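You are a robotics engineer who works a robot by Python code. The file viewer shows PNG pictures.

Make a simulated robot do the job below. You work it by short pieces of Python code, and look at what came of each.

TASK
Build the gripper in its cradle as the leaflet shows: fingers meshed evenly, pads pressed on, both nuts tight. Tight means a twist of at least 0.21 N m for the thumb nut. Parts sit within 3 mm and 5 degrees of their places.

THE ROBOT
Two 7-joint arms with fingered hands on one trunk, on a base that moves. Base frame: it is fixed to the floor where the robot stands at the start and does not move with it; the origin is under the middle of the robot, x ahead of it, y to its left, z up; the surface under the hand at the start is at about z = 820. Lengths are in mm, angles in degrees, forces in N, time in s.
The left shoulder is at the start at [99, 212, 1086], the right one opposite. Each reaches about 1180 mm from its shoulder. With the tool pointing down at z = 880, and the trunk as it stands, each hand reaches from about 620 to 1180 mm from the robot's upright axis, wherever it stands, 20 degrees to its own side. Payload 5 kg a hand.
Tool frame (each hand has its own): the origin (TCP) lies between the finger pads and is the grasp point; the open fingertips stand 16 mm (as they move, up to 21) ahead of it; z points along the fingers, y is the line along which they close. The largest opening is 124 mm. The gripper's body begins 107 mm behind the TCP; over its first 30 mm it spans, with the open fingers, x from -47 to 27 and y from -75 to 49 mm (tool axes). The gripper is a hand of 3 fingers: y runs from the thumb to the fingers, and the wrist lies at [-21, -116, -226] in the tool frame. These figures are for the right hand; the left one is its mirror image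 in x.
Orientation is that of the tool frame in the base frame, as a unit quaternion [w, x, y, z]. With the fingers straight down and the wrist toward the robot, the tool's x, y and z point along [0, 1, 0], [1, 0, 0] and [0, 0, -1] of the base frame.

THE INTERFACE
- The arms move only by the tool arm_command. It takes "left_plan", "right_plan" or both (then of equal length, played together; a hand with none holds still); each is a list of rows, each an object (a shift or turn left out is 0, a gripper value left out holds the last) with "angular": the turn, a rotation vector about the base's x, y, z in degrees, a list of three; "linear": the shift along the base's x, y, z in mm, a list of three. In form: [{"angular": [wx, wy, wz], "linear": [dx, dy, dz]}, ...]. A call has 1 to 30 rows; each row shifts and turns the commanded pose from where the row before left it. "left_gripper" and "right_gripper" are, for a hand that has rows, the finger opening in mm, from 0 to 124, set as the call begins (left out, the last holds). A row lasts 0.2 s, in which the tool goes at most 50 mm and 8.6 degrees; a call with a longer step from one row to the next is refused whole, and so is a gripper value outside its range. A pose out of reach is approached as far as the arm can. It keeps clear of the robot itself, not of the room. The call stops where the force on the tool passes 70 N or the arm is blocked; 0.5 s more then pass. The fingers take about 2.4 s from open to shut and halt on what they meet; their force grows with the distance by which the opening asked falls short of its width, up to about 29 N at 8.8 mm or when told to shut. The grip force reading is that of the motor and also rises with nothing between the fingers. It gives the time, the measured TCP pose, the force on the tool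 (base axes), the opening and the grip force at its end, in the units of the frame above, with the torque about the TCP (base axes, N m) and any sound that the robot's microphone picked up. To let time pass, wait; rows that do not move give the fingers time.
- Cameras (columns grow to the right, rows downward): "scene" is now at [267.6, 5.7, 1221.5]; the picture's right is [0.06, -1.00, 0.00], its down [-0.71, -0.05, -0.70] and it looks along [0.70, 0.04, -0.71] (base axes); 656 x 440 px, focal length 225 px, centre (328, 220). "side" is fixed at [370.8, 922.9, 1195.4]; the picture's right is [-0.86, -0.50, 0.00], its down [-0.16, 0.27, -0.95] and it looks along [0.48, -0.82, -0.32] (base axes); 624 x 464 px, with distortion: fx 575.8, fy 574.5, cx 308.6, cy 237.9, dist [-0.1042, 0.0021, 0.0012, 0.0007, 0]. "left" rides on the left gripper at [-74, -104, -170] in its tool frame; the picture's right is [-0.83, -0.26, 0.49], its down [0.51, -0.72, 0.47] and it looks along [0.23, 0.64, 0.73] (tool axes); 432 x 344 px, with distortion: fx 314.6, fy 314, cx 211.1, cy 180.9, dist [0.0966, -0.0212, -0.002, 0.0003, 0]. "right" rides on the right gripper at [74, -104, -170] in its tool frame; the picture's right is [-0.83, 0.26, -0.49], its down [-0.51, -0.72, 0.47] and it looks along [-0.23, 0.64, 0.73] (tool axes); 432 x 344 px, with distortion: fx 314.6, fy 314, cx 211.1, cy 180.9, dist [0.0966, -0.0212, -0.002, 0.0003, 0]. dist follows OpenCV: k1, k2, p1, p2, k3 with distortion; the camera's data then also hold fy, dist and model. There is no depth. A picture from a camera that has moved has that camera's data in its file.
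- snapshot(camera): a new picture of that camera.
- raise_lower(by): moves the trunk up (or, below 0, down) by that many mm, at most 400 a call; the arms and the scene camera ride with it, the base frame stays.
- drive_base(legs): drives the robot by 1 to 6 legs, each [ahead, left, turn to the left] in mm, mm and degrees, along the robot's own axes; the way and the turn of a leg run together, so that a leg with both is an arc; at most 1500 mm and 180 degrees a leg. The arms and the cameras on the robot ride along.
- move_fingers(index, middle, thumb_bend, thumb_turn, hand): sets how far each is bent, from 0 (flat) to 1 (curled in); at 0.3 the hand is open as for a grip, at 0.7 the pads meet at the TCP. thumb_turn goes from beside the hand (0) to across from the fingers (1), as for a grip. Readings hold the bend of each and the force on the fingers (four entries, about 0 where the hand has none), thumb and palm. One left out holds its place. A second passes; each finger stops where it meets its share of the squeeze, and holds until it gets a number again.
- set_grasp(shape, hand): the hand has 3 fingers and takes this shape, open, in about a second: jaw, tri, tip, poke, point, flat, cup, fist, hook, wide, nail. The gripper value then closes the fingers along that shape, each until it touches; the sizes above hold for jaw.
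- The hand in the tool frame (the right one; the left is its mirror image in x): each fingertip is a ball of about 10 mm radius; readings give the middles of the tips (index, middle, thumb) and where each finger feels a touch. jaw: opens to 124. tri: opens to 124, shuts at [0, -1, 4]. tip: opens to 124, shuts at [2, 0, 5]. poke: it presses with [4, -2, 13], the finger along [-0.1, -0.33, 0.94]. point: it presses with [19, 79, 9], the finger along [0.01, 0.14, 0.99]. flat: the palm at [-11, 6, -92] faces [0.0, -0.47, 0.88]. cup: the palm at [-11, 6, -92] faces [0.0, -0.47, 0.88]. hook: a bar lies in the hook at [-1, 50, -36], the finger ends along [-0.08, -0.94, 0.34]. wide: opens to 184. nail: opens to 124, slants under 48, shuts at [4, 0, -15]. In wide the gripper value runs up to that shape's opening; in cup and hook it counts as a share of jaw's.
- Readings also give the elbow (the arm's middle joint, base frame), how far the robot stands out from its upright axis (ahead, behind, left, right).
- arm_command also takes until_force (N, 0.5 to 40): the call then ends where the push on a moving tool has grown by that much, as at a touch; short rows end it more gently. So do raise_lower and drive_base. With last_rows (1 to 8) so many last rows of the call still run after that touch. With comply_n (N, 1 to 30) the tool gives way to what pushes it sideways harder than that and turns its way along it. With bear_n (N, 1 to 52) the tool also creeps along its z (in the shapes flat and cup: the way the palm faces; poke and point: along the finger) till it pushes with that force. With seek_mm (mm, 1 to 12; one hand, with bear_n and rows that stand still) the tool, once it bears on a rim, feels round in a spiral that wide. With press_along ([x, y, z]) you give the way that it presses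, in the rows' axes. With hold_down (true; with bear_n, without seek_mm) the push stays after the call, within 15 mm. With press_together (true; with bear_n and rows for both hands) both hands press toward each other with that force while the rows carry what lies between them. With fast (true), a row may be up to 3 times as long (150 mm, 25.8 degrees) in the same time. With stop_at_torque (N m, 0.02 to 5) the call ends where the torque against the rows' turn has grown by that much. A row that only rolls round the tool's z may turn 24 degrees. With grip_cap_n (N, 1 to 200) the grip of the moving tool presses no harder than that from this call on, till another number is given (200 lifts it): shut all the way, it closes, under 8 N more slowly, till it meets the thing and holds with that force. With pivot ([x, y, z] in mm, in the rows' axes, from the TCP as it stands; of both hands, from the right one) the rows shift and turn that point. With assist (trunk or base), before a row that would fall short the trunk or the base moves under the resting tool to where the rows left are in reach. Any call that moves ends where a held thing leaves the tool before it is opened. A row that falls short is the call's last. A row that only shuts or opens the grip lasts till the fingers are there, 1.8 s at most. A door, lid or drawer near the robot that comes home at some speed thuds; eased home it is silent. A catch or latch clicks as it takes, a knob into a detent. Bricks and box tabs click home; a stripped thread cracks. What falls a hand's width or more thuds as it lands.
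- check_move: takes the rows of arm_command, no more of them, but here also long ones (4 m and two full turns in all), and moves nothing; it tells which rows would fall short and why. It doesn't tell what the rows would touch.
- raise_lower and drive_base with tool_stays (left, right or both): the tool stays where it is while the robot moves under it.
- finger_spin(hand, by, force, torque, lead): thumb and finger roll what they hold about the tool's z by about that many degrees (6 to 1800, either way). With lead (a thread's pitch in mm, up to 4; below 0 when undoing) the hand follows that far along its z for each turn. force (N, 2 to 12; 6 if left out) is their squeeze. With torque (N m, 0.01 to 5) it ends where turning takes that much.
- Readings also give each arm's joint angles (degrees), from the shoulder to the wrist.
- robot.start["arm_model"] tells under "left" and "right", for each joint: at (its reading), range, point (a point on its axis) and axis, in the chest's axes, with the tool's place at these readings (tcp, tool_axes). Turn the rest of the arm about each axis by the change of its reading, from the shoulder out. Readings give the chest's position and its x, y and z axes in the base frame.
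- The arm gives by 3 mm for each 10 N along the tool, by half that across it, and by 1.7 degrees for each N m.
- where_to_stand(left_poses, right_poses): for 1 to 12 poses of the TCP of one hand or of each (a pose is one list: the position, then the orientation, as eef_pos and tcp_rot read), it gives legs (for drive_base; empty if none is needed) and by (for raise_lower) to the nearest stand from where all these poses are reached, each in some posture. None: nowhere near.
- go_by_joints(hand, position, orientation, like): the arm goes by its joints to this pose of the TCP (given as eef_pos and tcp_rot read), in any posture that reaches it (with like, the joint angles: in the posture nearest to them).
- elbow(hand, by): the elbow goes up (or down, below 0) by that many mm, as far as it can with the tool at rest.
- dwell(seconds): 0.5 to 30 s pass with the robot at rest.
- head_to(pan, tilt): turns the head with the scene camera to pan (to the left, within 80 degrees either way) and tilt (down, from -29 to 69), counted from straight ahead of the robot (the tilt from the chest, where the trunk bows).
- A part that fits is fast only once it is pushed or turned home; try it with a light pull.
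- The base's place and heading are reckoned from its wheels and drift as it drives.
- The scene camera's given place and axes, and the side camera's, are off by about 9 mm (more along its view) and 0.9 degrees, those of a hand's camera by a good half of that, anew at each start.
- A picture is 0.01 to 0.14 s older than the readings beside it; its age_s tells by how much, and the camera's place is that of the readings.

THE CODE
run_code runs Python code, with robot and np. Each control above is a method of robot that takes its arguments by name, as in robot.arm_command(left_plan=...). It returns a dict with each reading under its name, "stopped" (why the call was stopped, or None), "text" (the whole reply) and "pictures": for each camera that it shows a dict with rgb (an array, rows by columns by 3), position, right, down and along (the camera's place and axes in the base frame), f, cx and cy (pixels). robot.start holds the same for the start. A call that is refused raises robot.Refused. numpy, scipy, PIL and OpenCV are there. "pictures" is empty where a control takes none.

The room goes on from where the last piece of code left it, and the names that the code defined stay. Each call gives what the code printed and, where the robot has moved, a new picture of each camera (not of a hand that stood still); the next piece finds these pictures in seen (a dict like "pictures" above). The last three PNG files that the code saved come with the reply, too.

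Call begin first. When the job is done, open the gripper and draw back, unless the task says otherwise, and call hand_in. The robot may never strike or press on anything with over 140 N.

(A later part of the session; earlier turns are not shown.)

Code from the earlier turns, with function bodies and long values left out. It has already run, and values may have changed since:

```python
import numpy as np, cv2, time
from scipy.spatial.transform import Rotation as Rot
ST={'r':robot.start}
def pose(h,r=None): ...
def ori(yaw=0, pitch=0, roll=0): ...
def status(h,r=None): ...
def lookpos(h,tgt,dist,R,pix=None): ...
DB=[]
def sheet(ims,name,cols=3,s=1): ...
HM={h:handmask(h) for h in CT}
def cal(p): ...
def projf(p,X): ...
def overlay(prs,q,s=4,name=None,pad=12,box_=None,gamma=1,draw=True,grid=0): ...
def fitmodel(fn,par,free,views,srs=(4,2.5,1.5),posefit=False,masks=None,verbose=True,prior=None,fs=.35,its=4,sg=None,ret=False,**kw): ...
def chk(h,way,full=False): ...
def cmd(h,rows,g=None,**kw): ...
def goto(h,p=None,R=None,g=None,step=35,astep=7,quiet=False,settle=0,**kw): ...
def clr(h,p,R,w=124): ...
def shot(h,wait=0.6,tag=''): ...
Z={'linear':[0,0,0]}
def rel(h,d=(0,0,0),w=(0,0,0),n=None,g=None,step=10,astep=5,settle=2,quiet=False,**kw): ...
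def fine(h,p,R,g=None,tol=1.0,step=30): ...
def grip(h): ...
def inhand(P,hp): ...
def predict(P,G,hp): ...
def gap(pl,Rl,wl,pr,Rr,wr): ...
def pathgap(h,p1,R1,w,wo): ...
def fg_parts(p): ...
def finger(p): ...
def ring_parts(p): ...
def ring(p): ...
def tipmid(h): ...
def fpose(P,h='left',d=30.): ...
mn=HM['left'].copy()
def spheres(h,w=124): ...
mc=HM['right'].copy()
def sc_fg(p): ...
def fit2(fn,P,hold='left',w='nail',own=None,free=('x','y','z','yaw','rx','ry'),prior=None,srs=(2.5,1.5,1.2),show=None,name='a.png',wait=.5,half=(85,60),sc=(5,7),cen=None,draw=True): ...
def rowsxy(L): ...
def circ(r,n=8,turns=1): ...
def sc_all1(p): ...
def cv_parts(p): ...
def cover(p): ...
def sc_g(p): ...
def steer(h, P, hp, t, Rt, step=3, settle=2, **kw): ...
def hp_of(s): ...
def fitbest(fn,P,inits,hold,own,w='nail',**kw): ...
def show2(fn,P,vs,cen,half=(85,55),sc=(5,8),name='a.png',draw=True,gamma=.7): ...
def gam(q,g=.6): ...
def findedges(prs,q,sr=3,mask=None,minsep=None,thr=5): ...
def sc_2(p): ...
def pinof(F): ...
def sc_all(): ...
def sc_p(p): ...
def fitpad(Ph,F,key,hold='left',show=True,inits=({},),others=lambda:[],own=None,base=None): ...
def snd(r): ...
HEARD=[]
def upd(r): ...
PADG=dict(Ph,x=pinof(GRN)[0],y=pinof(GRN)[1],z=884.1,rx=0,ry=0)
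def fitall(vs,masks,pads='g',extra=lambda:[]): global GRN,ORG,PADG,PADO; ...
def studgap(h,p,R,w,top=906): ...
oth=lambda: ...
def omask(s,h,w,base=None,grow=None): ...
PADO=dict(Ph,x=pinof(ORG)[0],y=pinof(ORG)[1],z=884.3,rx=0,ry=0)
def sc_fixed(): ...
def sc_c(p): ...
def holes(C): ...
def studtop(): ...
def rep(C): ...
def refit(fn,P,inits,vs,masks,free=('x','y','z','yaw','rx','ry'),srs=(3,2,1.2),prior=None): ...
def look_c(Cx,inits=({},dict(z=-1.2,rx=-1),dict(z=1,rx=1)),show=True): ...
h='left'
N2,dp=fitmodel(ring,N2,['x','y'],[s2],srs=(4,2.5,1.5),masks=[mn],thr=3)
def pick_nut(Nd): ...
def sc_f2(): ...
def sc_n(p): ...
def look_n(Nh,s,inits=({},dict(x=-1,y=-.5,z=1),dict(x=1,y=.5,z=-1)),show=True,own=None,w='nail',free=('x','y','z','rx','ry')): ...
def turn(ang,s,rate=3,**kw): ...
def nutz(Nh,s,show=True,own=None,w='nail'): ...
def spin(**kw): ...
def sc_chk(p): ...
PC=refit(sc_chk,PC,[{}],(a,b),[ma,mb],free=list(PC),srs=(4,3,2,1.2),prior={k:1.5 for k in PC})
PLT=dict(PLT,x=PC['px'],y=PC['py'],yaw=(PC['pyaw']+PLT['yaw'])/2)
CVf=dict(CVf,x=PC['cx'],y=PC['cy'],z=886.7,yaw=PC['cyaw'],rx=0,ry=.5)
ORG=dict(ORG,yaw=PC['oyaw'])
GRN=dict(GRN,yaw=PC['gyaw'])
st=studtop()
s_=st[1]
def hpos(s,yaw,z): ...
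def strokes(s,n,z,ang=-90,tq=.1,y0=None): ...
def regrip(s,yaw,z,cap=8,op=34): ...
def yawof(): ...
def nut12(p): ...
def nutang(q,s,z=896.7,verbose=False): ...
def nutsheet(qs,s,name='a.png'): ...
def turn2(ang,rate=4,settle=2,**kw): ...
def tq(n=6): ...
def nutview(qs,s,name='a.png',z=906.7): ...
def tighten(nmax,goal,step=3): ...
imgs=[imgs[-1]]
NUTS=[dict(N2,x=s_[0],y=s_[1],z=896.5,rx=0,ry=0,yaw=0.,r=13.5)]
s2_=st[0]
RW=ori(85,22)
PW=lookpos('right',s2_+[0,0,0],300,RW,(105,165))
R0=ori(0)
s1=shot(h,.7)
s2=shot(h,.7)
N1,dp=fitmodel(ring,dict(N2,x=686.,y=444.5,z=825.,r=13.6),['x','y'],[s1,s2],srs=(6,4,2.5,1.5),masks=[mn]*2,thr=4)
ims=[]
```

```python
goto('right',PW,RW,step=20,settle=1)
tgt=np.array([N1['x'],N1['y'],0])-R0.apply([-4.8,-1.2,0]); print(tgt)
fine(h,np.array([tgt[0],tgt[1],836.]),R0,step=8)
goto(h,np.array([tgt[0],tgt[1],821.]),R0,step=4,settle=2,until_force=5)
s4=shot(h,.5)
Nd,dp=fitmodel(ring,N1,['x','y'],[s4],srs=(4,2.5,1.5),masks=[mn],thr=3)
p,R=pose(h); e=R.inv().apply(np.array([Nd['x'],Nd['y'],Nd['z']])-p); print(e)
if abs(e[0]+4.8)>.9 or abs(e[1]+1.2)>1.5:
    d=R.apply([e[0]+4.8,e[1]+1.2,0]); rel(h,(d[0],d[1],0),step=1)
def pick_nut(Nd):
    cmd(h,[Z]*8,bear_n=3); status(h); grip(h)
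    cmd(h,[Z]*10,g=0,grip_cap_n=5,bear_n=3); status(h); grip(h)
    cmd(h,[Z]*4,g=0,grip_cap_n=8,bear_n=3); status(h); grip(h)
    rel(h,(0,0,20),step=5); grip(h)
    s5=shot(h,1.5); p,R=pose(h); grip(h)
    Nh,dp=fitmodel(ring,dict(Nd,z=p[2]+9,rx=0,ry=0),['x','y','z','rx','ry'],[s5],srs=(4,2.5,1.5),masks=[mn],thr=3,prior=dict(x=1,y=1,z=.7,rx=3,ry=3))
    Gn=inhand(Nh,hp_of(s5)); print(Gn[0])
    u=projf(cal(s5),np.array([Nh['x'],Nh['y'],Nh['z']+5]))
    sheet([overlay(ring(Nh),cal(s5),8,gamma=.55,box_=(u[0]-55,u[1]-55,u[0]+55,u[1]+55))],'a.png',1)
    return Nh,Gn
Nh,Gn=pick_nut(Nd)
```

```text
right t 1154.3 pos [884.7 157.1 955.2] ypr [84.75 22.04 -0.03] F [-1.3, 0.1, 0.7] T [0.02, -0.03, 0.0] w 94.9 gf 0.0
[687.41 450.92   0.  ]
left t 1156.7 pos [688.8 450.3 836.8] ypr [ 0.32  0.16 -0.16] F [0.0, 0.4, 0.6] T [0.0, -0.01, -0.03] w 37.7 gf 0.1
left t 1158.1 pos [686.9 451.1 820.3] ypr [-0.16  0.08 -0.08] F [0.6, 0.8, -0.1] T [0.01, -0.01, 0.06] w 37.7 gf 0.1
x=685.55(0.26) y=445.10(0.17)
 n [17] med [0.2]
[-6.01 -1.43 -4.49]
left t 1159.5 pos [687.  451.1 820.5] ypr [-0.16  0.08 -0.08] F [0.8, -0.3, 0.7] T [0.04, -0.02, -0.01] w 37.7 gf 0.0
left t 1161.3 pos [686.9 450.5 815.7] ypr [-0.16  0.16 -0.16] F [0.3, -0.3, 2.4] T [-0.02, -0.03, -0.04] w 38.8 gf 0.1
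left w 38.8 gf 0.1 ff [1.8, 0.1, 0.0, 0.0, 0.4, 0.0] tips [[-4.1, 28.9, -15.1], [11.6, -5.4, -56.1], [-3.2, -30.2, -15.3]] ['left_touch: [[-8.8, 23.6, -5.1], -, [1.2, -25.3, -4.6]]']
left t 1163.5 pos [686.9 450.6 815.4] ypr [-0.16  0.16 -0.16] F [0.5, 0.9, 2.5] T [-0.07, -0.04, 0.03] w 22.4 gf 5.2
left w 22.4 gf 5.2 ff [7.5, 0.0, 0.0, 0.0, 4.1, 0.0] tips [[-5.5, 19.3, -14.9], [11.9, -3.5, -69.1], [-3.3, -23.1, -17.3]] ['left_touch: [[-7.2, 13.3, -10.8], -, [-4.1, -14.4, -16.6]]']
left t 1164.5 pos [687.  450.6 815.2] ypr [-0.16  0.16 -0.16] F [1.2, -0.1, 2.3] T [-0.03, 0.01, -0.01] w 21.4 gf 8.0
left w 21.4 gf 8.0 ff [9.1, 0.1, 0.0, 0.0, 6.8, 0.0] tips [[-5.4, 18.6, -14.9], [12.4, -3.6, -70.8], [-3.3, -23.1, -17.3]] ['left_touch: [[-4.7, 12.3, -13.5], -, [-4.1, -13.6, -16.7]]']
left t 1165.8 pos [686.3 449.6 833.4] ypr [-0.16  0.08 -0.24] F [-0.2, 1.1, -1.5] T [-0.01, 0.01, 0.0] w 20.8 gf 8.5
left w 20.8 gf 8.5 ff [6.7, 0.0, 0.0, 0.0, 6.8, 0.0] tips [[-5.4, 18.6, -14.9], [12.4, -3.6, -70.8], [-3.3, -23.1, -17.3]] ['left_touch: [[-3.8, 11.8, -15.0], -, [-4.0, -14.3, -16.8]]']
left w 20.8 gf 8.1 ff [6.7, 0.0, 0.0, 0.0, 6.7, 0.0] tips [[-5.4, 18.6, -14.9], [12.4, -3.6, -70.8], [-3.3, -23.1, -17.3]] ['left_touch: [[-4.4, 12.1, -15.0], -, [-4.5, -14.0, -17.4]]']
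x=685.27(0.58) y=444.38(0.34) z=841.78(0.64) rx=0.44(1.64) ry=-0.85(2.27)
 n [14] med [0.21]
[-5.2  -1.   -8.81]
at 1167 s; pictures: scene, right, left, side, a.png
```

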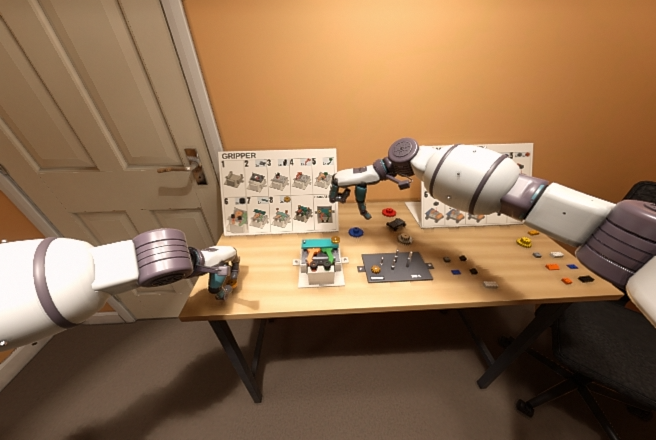

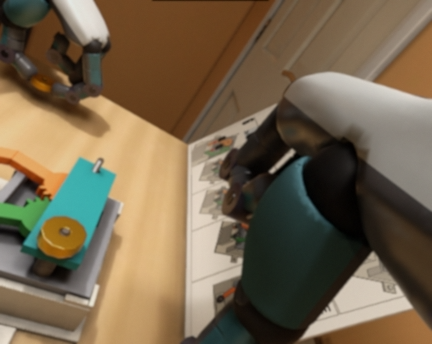

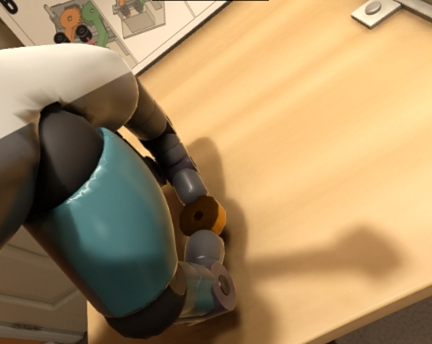

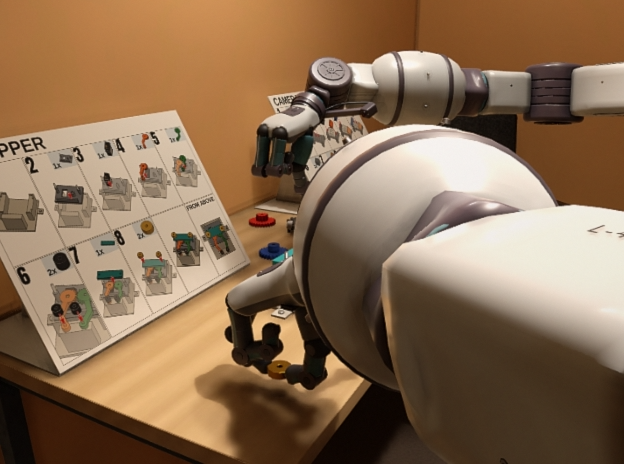

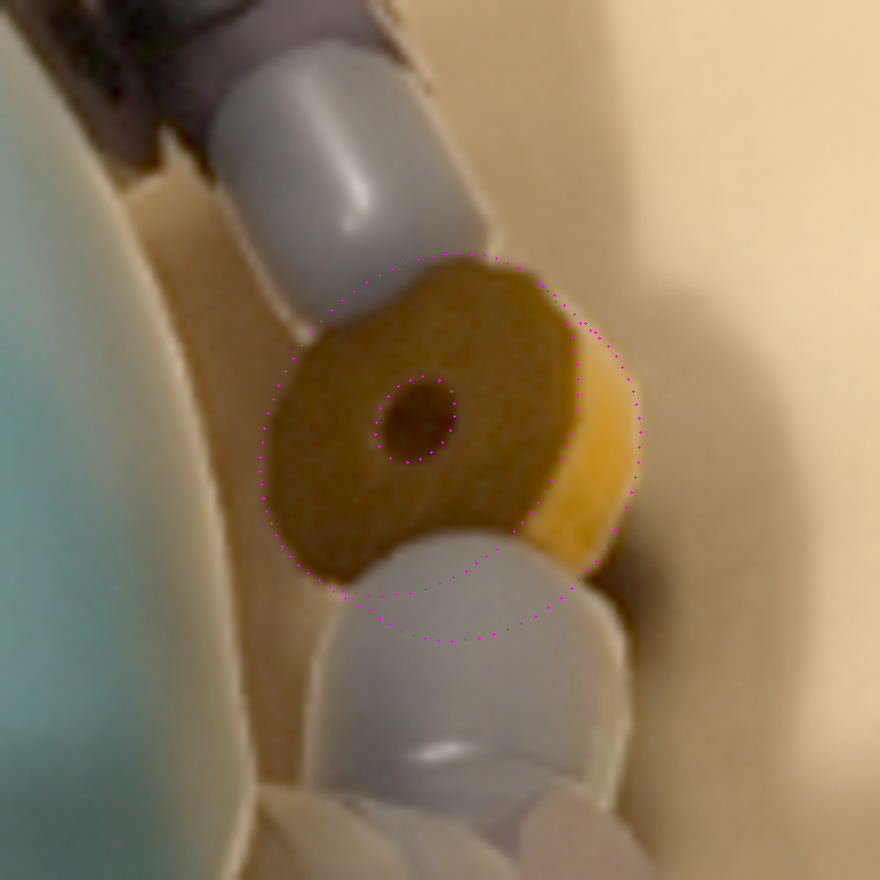

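```python
s_=st[0]; Rh=ori(0); ph=s_+[0,0,9]-Rh.apply(Gn[0]); print(ph,pathgap(h,ph+[0,0,25],Rh,'nail','curl'))
goto(h,np.array([695,440,932.]),Rh,step=14)
goto(h,ph+[0,0,25],Rh,step=16); grip(h); goto(h,ph,Rh,step=7,settle=2,until_force=5); grip(h)
Nh=predict(Nh,Gn,pose(h)); Nh['r']=13.5
Nh,hp=look_n(Nh,s_)
```

```text
[797.84 257.33 906.27] 56.09829550794109
left t 1169.3 pos [695.4 442.9 933.5] ypr [-0.16 -0.41 -0.08] F [-0.5, 0.4, -0.2] T [0.01, -0.01, 0.0] w 20.8 gf 7.7
left t 1172.6 pos [798.3 255.1 930.2] ypr [-0.16  0.24 -0.08] F [-0.3, -0.1, 0.1] T [0.01, -0.03, 0.03] w 20.8 gf 7.8
left w 20.8 gf 7.8 ff [6.6, 0.0, 0.0, 0.0, 6.6, 0.0] tips [[-5.4, 18.6, -14.9], [12.4, -3.6, -70.8], [-3.3, -23.1, -17.3]] ['left_touch: [[-3.7, 11.6, -15.7], -, [-4.3, -14.4, -17.0]]']
left t 1174.1 pos [797.1 256.4 905.9] ypr [ 0.32  0.16 -0.  ] F [0.4, -0.8, -0.3] T [0.01, -0.01, 0.0] w 20.8 gf 8.0
left w 20.8 gf 8.0 ff [6.7, 0.0, 0.0, 0.0, 6.6, 0.1] tips [[-5.4, 18.6, -14.9], [12.4, -3.6, -70.8], [-3.3, -23.1, -17.3]] ['left_touch: [[-4.2, 11.7, -15.6], -, [-4.5, -13.5, -17.2]]']
500 {'x': 796.17, 'y': 251.51, 'z': 914.26, 'rx': -2.44, 'ry': -0.96}
502 {'x': 796.04, 'y': 251.44, 'z': 914.31, 'rx': -2.56, 'ry': -0.55}
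500 {'x': 796.27, 'y': 251.57, 'z': 914.21, 'rx': -2.44, 'ry': -1.23}
   nut-stud [-0.8  -0.69  8.23] inhand [-5.34 -0.96 -8.38]
at 1175 s; pictures: scene, left, side, a.png, b.png
```

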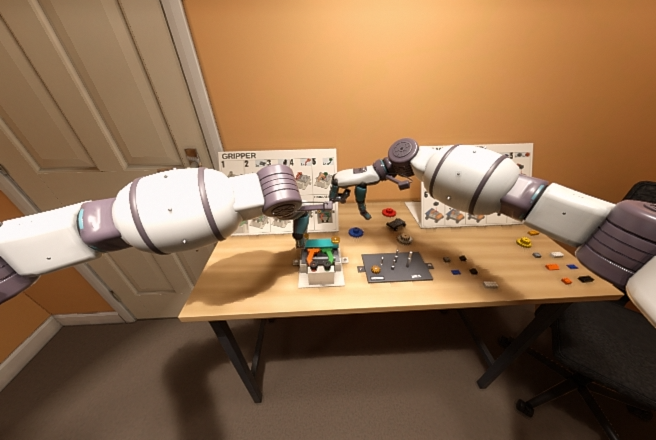

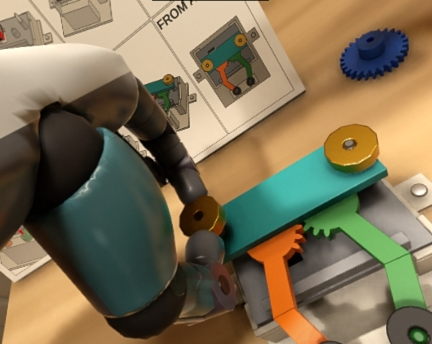

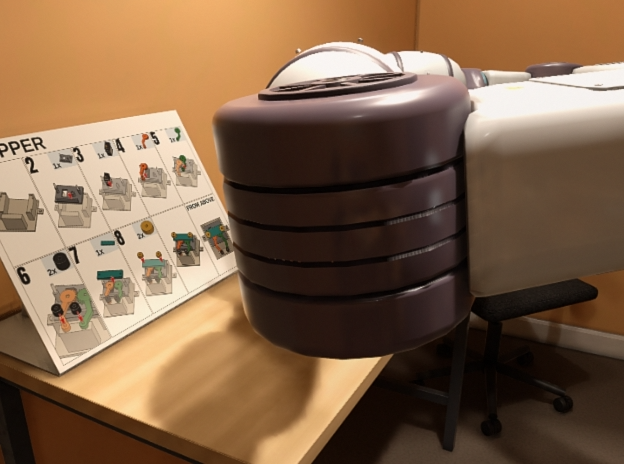

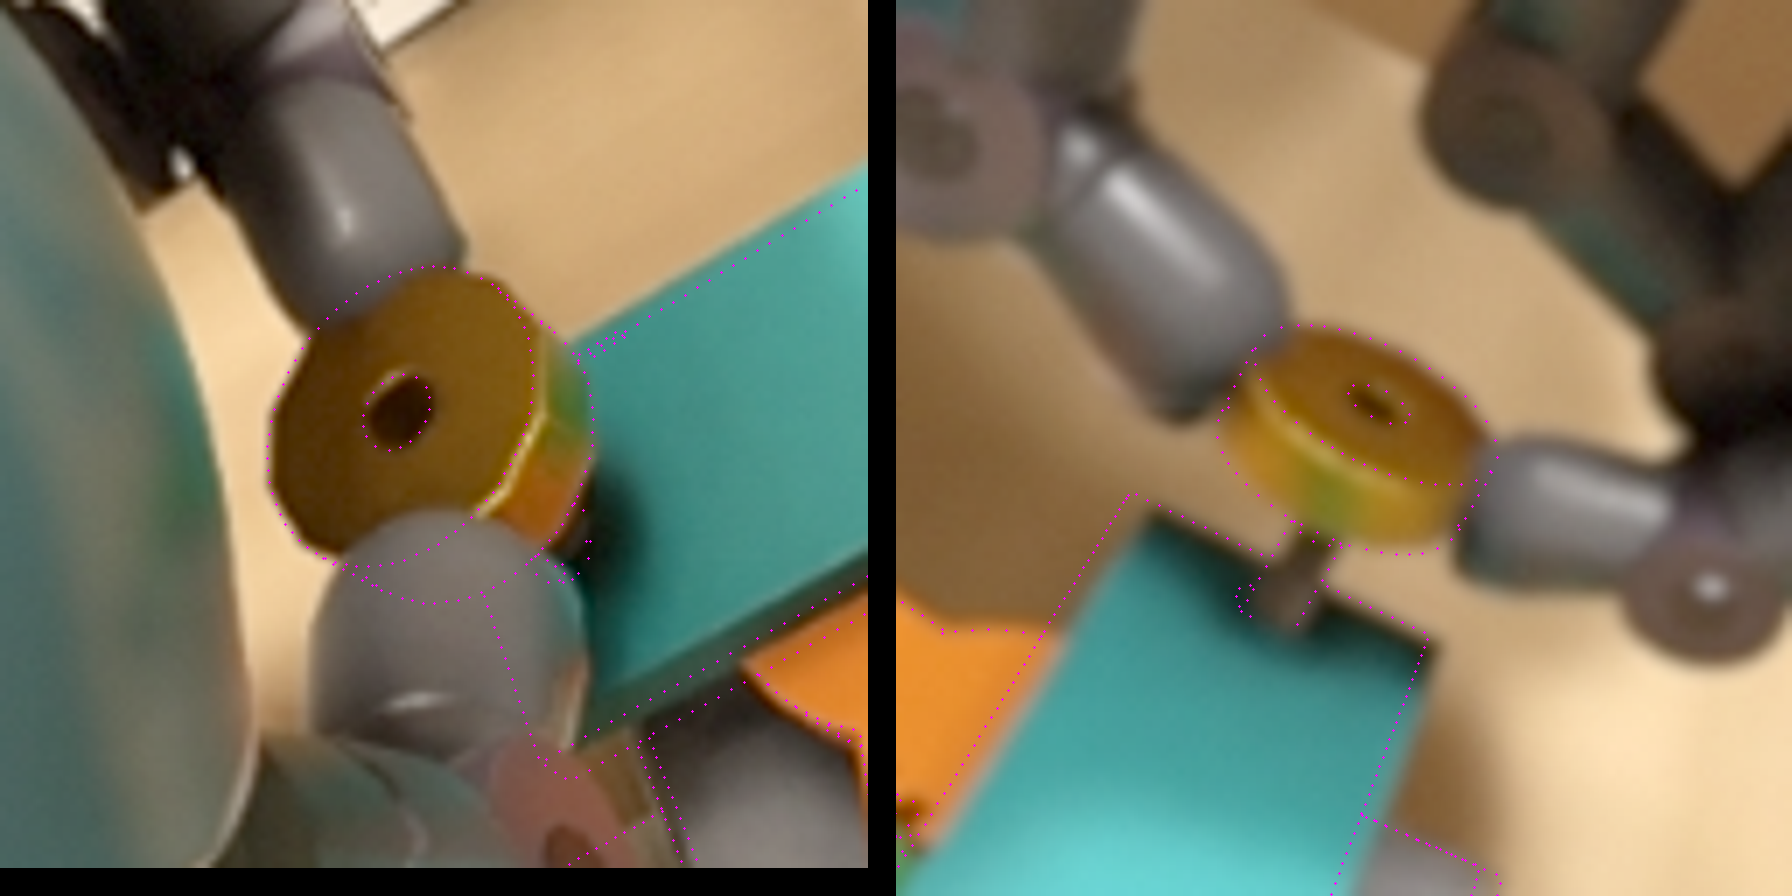

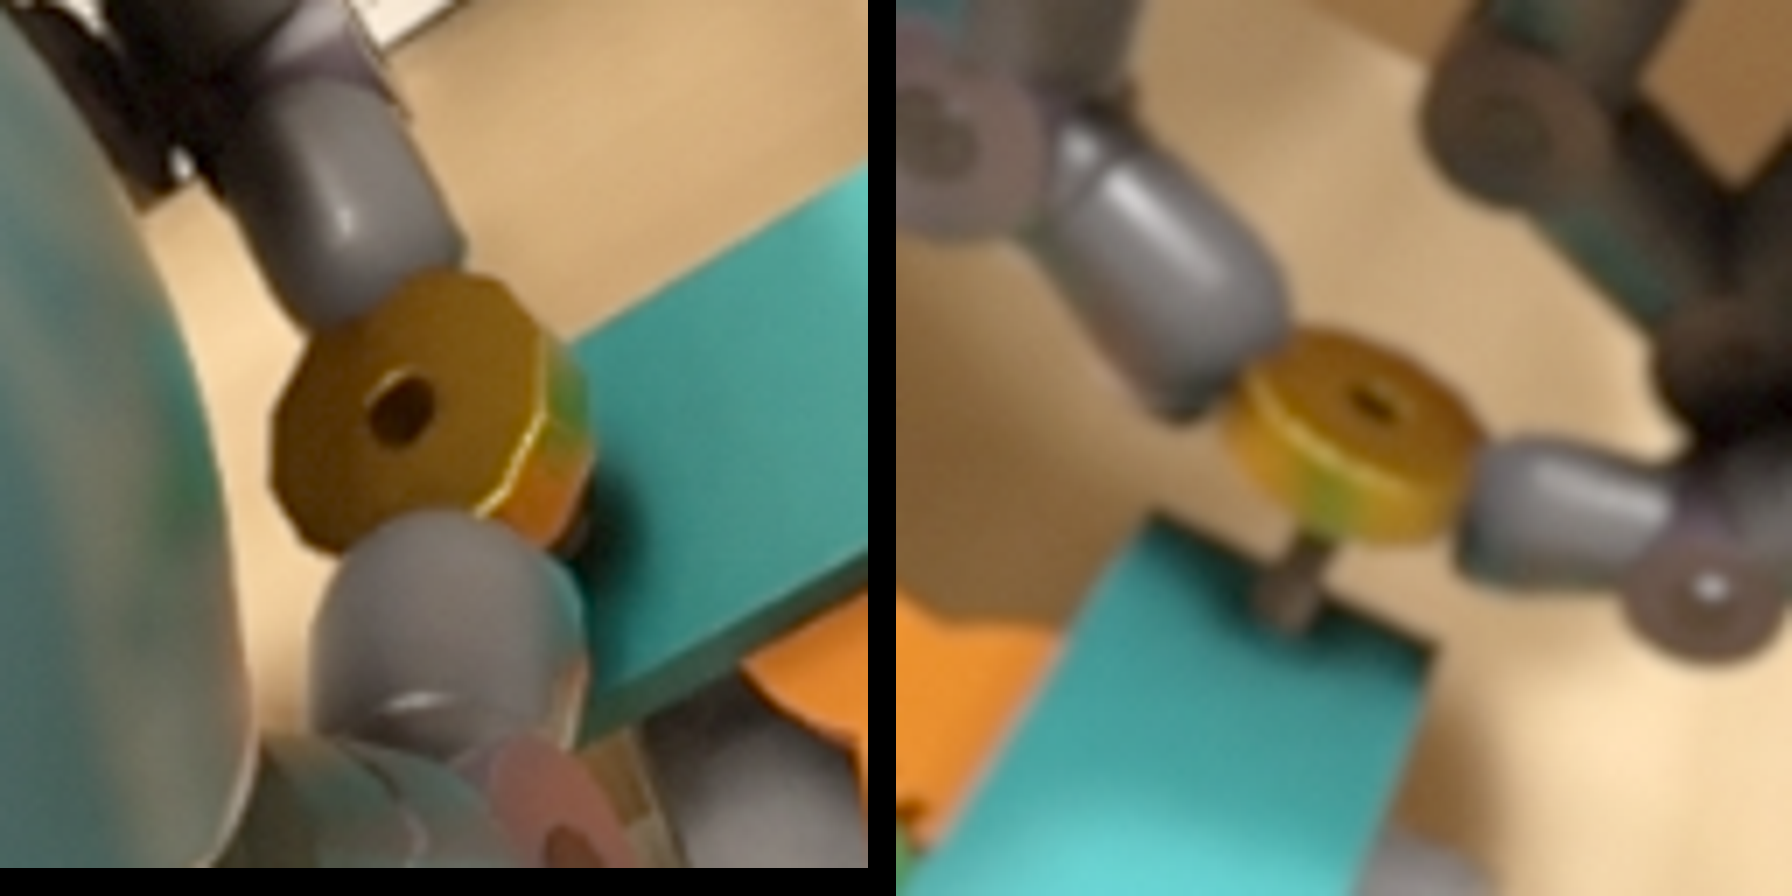

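```python
def sc_j(p): return sc_chk(p)+ring(dict(Nh,x=p['x'],y=p['y'],z=p['z'],rx=p['rx'],ry=p['ry']))
def look_j(Nh0,inits=({},),new=True,show=True,own=None,w='nail'):
    global PC,PLT,CVf,st,s_,ORG,GRN,NUTS
    if new: a=shot('left',.5); b=shot('right',0)
    else: a,b=DB[-2],DB[-1]
    mb=omask(b,'left',w,mc); ma=omask(a,'right','curl',mn if own is None else own)
    P=dict(PC,**{k:Nh0[k] for k in('x','y','z','rx','ry')})
    fr=['px','py','pyaw','cx','cy','cz','cyaw','crx','oyaw','gyaw','n1','x','y','z','rx','ry']
    P=refit(sc_j,P,inits,(a,b),[ma,mb],free=fr,srs=(4,3,2,1.2),prior=dict({k:1. for k in fr},px=.5,py=.5,pyaw=.5,cz=.5,rx=3,ry=3,x=2,y=2,z=2))
    PC={k:P[k] for k in PC}; PLT=dict(PLT,x=P['px'],y=P['py'],yaw=P['pyaw']); CVf=dict(CVf,x=P['cx'],y=P['cy'],z=P['cz'],yaw=P['cyaw'],rx=P['crx'])
    ORG=dict(ORG,yaw=P['oyaw']); GRN=dict(GRN,yaw=P['gyaw']); PADO.update(x=pinof(ORG)[0],y=pinof(ORG)[1]); PADG.update(x=pinof(GRN)[0],y=pinof(GRN)[1])
    st=studtop(); s_=st[0]; NUTS[0].update(x=st[1][0],y=st[1][1],z=P['n1'])
    N=dict(Nh0,**{k:P[k] for k in('x','y','z','rx','ry')}); N['yaw']=0.; print('stud',s_,'nut-stud',(np.array([N['x'],N['y'],N['z']])-s_).round(2),'inhand',inhand(N,hp_of(a))[0])
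    if show:
        c=[N['x'],N['y']-12,N['z']-3]; show2(sc_j,P,(a,b),c,half=(95,75),sc=(5,6),name='a.png',gamma=.65)
    return N,hp_of(a)
PC.update(n1=896.5,cz=886.6)
Nh,hp=look_j(Nh,inits=({},dict(cx=1.2,cyaw=-1,cy=-.6),dict(cx=1.2,cyaw=-1,cy=-.6,pyaw=-.6)),new=False)
```

```text
723 {'px': 791.78, 'py': 204.44, 'pyaw': 2.45, 'cx': 799.51, 'cy': 205.34, 'cz': 886.67, 'cyaw': 1.57, 'crx': -0.4, 'oyaw': 3.98, 'gyaw': 1.35, 'n1': 895.95, 'x': 795.79, 'y': 250.88, 'z': 914.16, 'rx': -3.13, 'ry': -0.73}
722 {'px': 791.78, 'py': 204.44, 'pyaw': 2.46, 'cx': 799.53, 'cy': 205.33, 'cz': 886.66, 'cyaw': 1.56, 'crx': -0.42, 'oyaw': 3.99, 'gyaw': 1.37, 'n1': 895.95, 'x': 795.8, 'y': 250.87, 'z': 914.15, 'rx': -3.14, 'ry': -0.69}
710 {'px': 791.79, 'py': 204.46, 'pyaw': 2.34, 'cx': 799.51, 'cy': 205.34, 'cz': 886.68, 'cyaw': 1.57, 'crx': -0.41, 'oyaw': 4.0, 'gyaw': 1.38, 'n1': 896.02, 'x': 795.79, 'y': 250.86, 'z': 914.18, 'rx': -3.13, 'ry': -0.72}
stud [797.   251.58 906.08] nut-stud [-1.21 -0.71  8.09] inhand [-5.49 -1.32 -8.72]
at 1175 s; pictures: a.png
```

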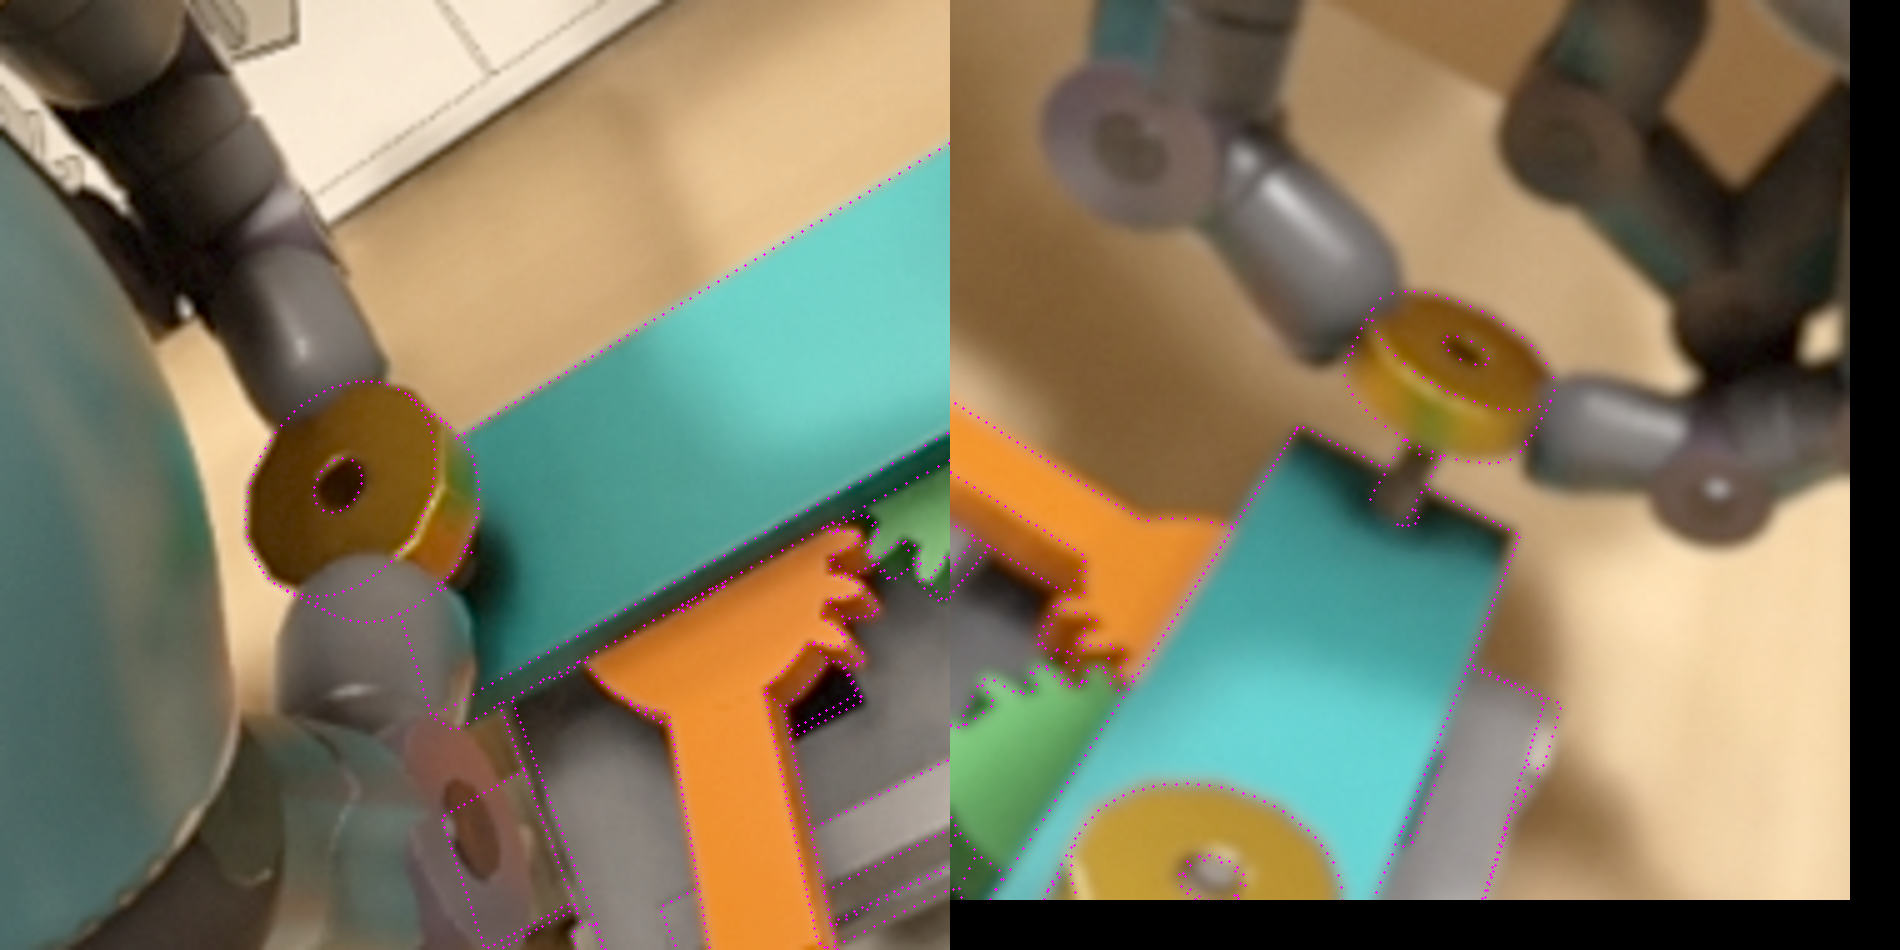

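```python
tg=s_+[.4,.25,0]
Nh=steer(h,dict(Nh,rx=-2.4,ry=-.5),hp,tg+[0,0,5.3],Rot.identity(),step=1.5,settle=3,until_force=4); grip(h)
Nh,hp=look_j(Nh,inits=({},dict(x=-.7,y=-.5,z=.8),dict(x=.7,y=.5,z=-.8)))
```

```text
left t 1176.0 pos [799.9 259.5 903.2] ypr [ 0.25 -0.4   2.68] F [-0.2, 0.3, 0.1] T [0.03, 0.04, 0.03] w 20.8 gf 8.0
left w 20.8 gf 8.0 ff [6.6, 0.0, 0.0, 0.0, 6.5, 0.0] tips [[-5.4, 18.6, -14.9], [12.4, -3.6, -70.8], [-3.3, -23.1, -17.3]] ['left_touch: [[-4.0, 11.8, -14.7], -, [-4.3, -14.4, -16.0]]']
714 {'px': 791.84, 'py': 204.42, 'pyaw': 2.43, 'cx': 799.61, 'cy': 205.37, 'cz': 886.5, 'cyaw': 1.61, 'crx': -0.38, 'oyaw': 3.95, 'gyaw': 1.46, 'n1': 895.78, 'x': 797.52, 'y': 252.35, 'z': 911.47, 'rx': -0.99, 'ry': 1.1}
704 {'px': 791.85, 'py': 204.48, 'pyaw': 2.29, 'cx': 799.58, 'cy': 205.37, 'cz': 886.5, 'cyaw': 1.61, 'crx': -0.38, 'oyaw': 3.98, 'gyaw': 1.46, 'n1': 895.86, 'x': 797.45, 'y': 252.17, 'z': 911.64, 'rx': -0.92, 'ry': 1.45}
713 {'px': 791.84, 'py': 204.43, 'pyaw': 2.43, 'cx': 799.61, 'cy': 205.37, 'cz': 886.5, 'cyaw': 1.61, 'crx': -0.38, 'oyaw': 3.94, 'gyaw': 1.46, 'n1': 895.79, 'x': 797.62, 'y': 252.37, 'z': 911.43, 'rx': -1.04, 'ry': 0.75}
stud [797.08 251.57 906.08] nut-stud [0.44 0.78 5.39] inhand [-5.65 -1.98 -8.91]
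at 1177 s; pictures: scene, side, a.png
```

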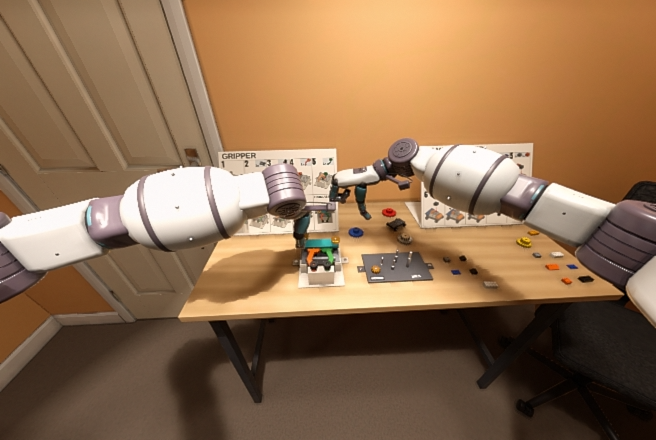

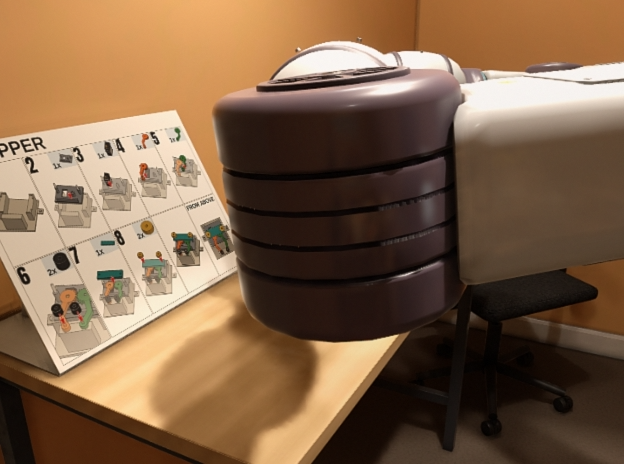

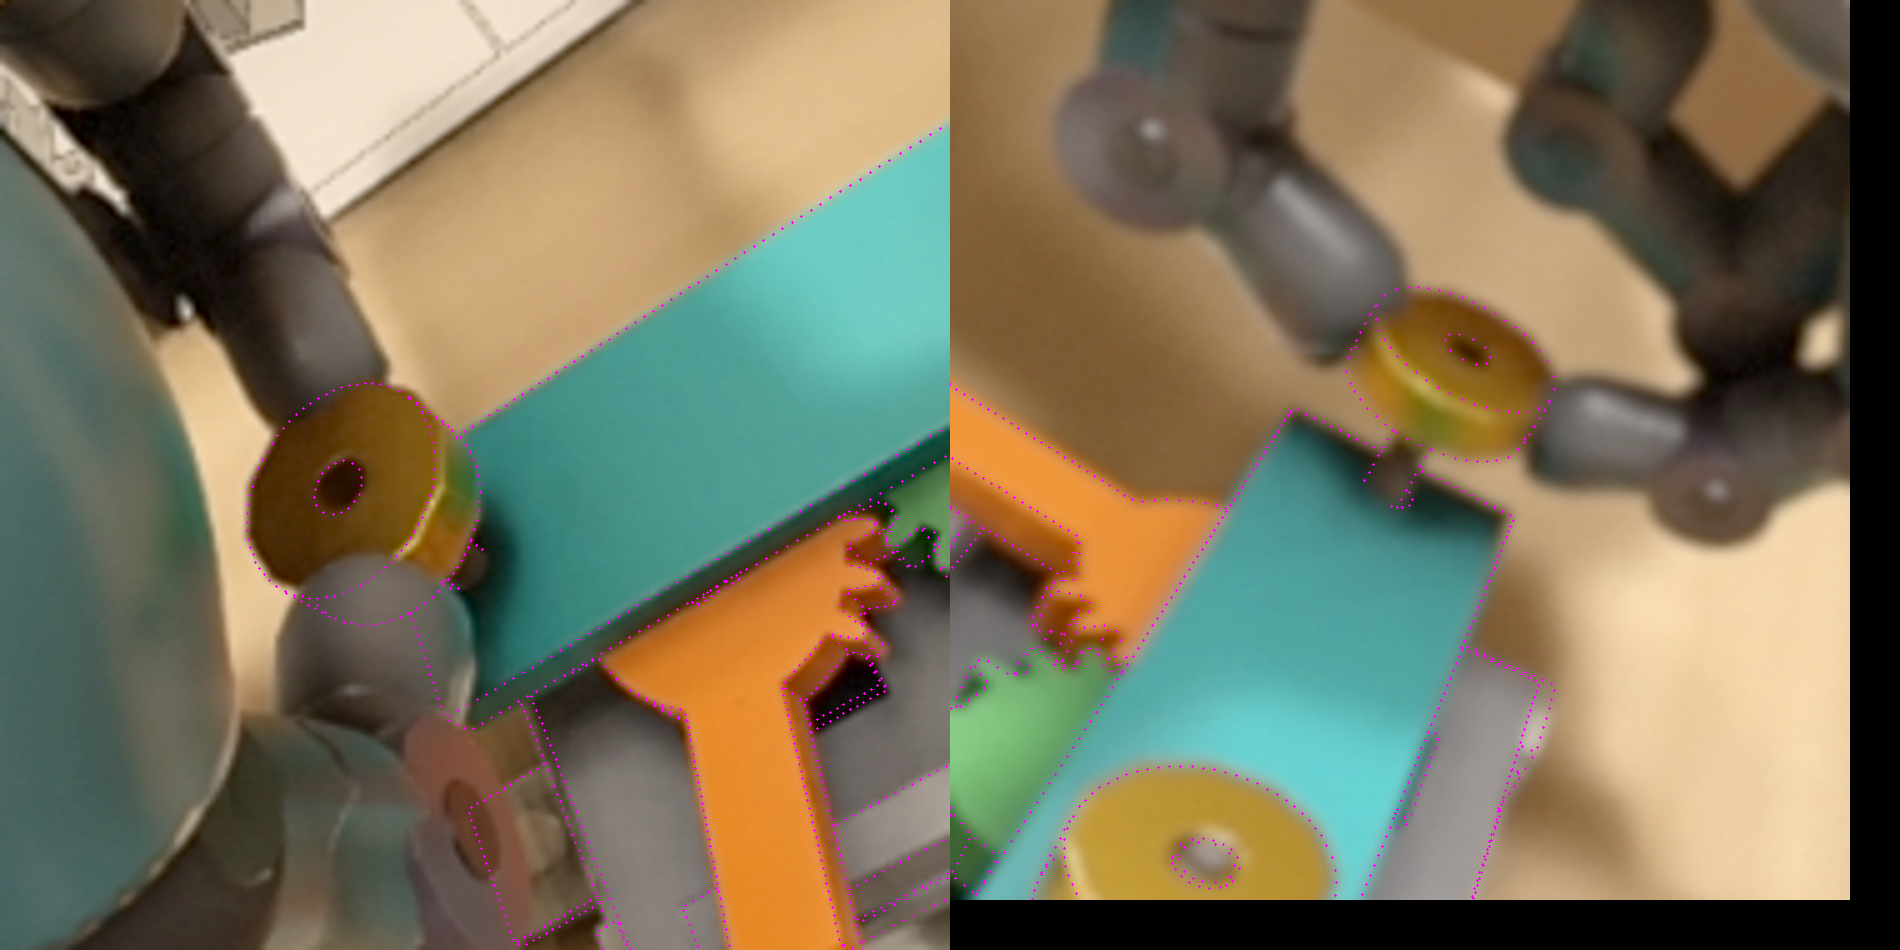

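```python
Gn=inhand(Nh,hp)
rel(h,(0,-.35,-1),step=1,settle=2)
p0=pose(h)[0]
r=cmd(h,[Z]*14,bear_n=2); status(h); print(pose(h)[0]-p0,r.get('left_mean force')); grip(h)
Nh=predict(Nh,Gn,pose(h)); print(Nh['z'])
Nh,hp=look_j(Nh,inits=({},dict(z=1.5)))
```

```text
left t 1177.4 pos [798.4 258.7 902.8] ypr [ 0.25 -0.4   2.68] F [-1.0, -0.9, -1.2] T [0.0, -0.01, 0.01] w 20.8 gf 8.0
left t 1180.4 pos [798.5 258.4 891.7] ypr [ 0.34 -0.48  2.59] F [0.2, -0.1, 1.5] T [0.01, -0.01, -0.05] w 20.6 gf 7.9
[  0.1  -0.3 -11.1] [0.06, -0.08, -0.34]
left w 20.6 gf 7.9 ff [7.2, 0.0, 0.1, 0.0, 7.3, 0.0] tips [[-5.4, 18.6, -14.9], [12.4, -3.6, -70.8], [-3.3, -23.1, -17.3]] ['left_touch: [[-4.0, 11.9, -15.1], -, [-4.0, -13.9, -17.1]]']
900.364331533667
750 {'px': 791.96, 'py': 204.62, 'pyaw': 2.04, 'cx': 799.38, 'cy': 205.42, 'cz': 886.73, 'cyaw': 1.74, 'crx': -0.1, 'oyaw': 3.99, 'gyaw': 1.35, 'n1': 895.99, 'x': 796.79, 'y': 252.17, 'z': 899.55, 'rx': -3.55, 'ry': 1.1}
754 {'px': 791.96, 'py': 204.62, 'pyaw': 2.04, 'cx': 799.37, 'cy': 205.42, 'cz': 886.74, 'cyaw': 1.74, 'crx': -0.1, 'oyaw': 3.99, 'gyaw': 1.35, 'n1': 895.99, 'x': 796.76, 'y': 252.11, 'z': 899.62, 'rx': -3.67, 'ry': 1.07}
stud [797.53 251.72 906.08] nut-stud [-0.77  0.39 -6.46] inhand [-5.62 -1.72 -8.9 ]
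at 1181 s; pictures: scene, left, side, a.png
```

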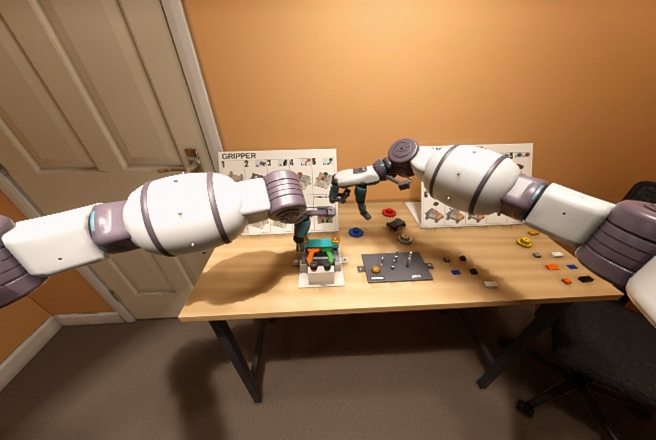

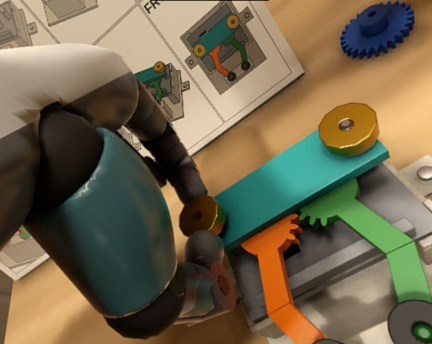

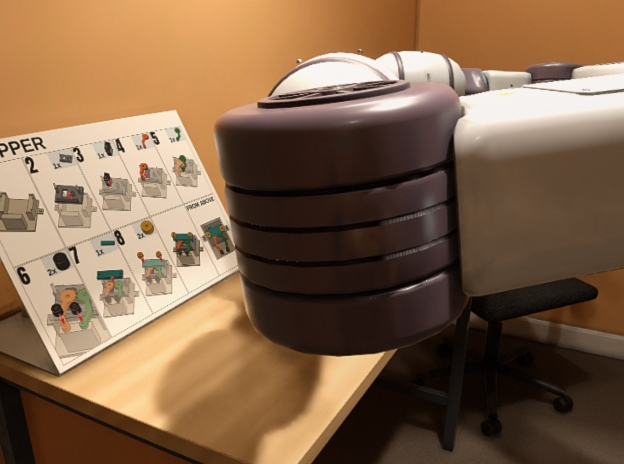

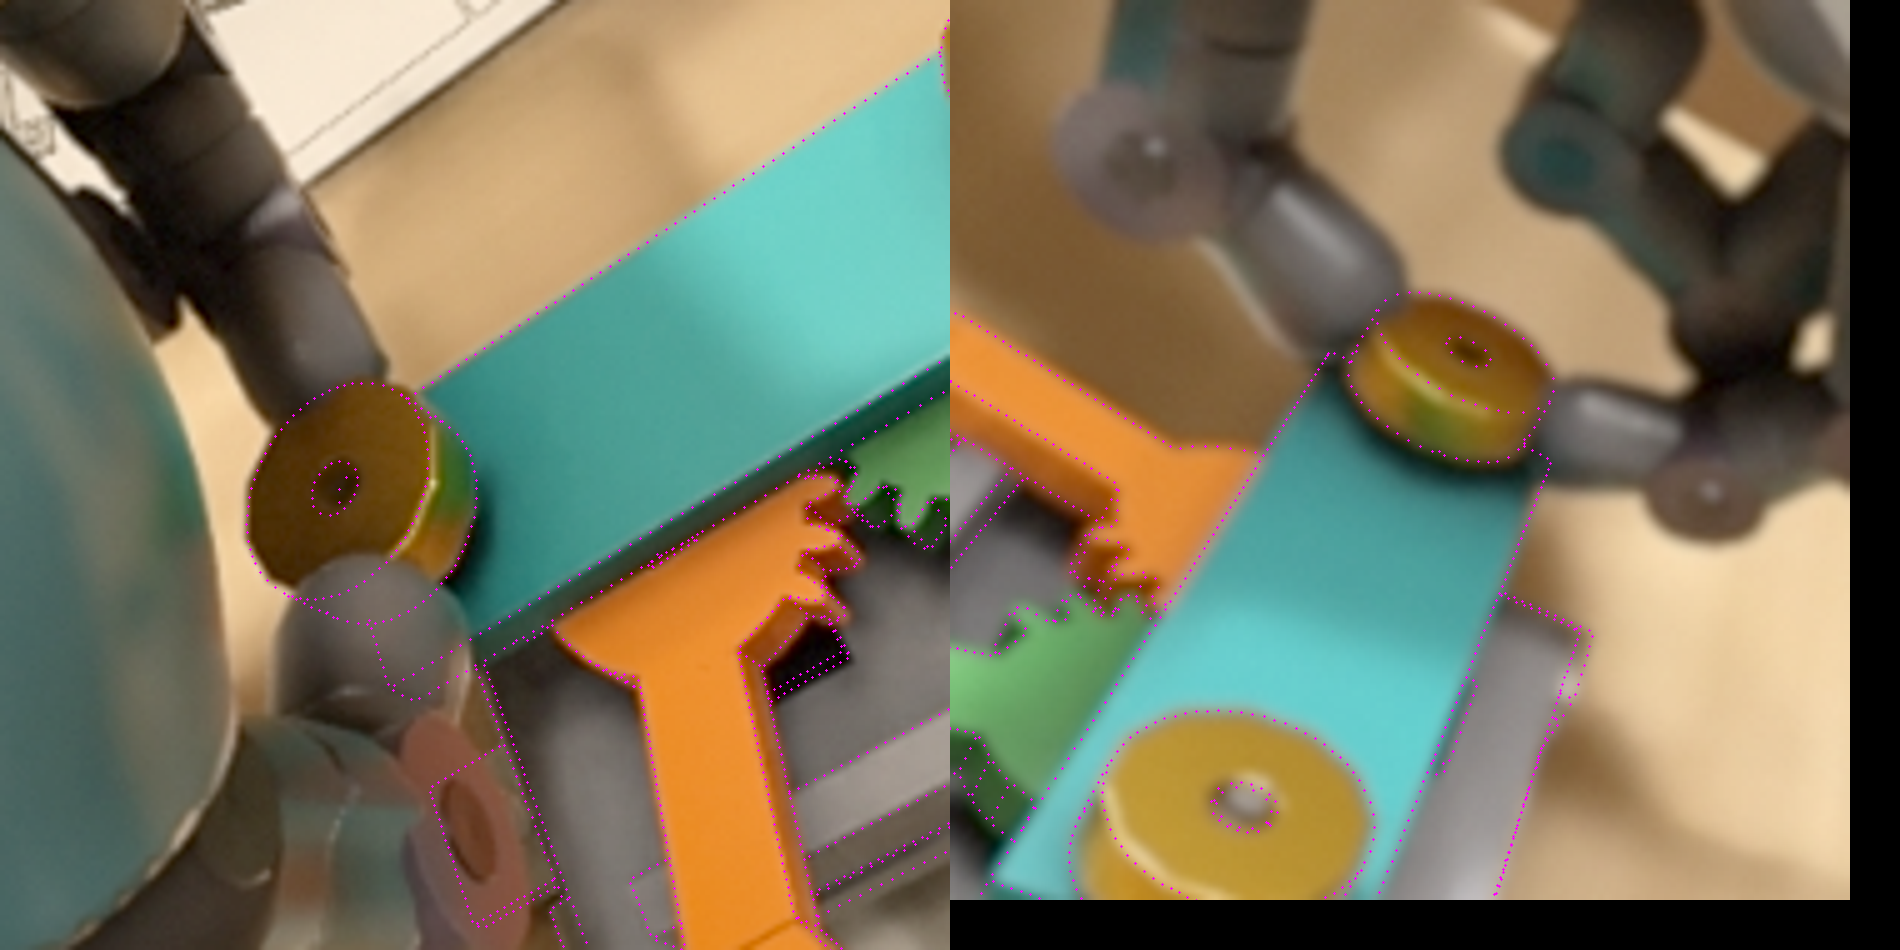

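```python
s_=np.array([797.3,251.9,906.08]); IH=np.array([-5.2,-1.5,0])
for k in range(2):
    r=turn2(-30,rate=3,bear_n=2,stop_at_torque=.12); status(h)
    if r['stopped']: break
cmd(h,[Z]*3,g=36); rel(h,(0,0,16),step=4)
IH=np.array([-1.2,-.8,0])
p1,R1=hpos(s_,0,945); p1=p1+[-10,30,0]; print(round(gap(p1,R1,124,*pose('right'),'curl')),clr(h,p1,R1,124))
goto(h,p1,R1,step=12)
upd(robot.set_grasp(shape='tip',hand=h)); upd(robot.dwell(seconds=1)); cmd(h,[Z]*12,g=39); grip(h)
Y0=25
print([(round(gap(*hpos(s_,y,908),30,*pose('right'),'curl')),clr(h,*hpos(s_,y,908),30)['leaf']) for y in range(25,-81,-15)])
chk(h,[hpos(s_,y,z) for y,z in[(Y0,925)]+[(y,908) for y in range(Y0,-81,-15)]])
goto(h,*hpos(s_,Y0,935),step=12); fine(h,*hpos(s_,Y0,925),step=6); goto(h,*hpos(s_,Y0,910),step=3,settle=2,until_force=4)
cmd(h,[Z]*6,g=0,grip_cap_n=8); status(h); grip(h)
mtl=HM['left'].copy(); cv2.circle(mtl,(213,258),27,0,-1); cv2.circle(mtl,(203,200),18,0,-1); cv2.line(mtl,(150,130),(203,200),0,36)
a=shot(h,.5); b=shot('right',0)
show2(lambda p:ring(p),dict(Nh,x=s_[0],y=s_[1],z=899.5,rx=0,ry=0),(a,b),s_-[0,0,3],half=(62,56),sc=(7,8),name='b.png',gamma=.6)
```

```text
left t 1183.8 pos [800.8 256.6 891.7] ypr [-29.83  -0.4    2.75] F [-0.2, 0.5, 2.8] T [-0.02, -0.01, 0.03] w 21.1 gf 8.3
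left t 1186.3 pos [802.1 255.2 890.6] ypr [-59.72  -0.54   2.4 ] F [2.0, -1.3, 1.9] T [-0.03, 0.0, 0.01] w 21.1 gf 8.4
left t 1189.2 pos [802.2 254.6 908.2] ypr [-59.83  -0.76   2.46] F [0.6, -0.4, 0.6] T [-0.01, 0.03, -0.01] w 36.9 gf 0.1
69 {'leaf': 111, 'leaf2': 449, 'wall': 258, 'zmin': 930}
left t 1191.5 pos [789.4 283.4 942.8] ypr [ 0.16  0.32 -0.16] F [-0.1, -0.3, -0.7] T [0.01, 0.0, -0.01] w 36.9 gf 0.1
left w 40.1 gf 0.1 ff [0.0, 0.1, 0.0, 0.0, 0.1, 0.0] tips [[-0.7, 28.6, 5.0], [13.1, -4.5, -56.1], [-0.6, -30.6, 3.6]] []
[(61, 124), (55, 123), (47, 122), (41, 121), (39, 122), (40, 123), (37, 126), (39, 131)]
left every row is in reach
left t 1199.1 pos [797.7 254.5 935.4] ypr [24.91 -0.4   0.42] F [-0.3, 0.1, 0.3] T [0.0, 0.0, -0.02] w 40.1 gf 0.0
left t 1201.6 pos [796.1 253.3 926.8] ypr [24.65 -0.19  0.29] F [-0.1, -0.8, -0.1] T [0.01, 0.03, -0.02] w 40.1 gf 0.2
left t 1203.4 pos [798.7 252.9 908.3] ypr [25.32  0.03 -0.25] F [-0.5, 0.3, -0.3] T [0.01, 0.01, -0.03] w 40.1 gf 0.0
left t 1206.0 pos [798.7 252.8 908.1] ypr [25.32  0.03 -0.25] F [0.7, -0.1, -0.1] T [-0.02, 0.02, -0.02] w 21.5 gf 7.7
left w 21.5 gf 7.7 ff [7.5, 0.1, 0.0, 0.1, 7.3, 0.0] tips [[-1.6, 18.6, 5.0], [13.4, -2.8, -69.7], [0.5, -24.0, 3.4]] ['left_touch: [[-2.0, 12.0, 4.6], -, [0.4, -14.9, 4.7]]']
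at 1207 s; pictures: scene, left, side, b.png
```

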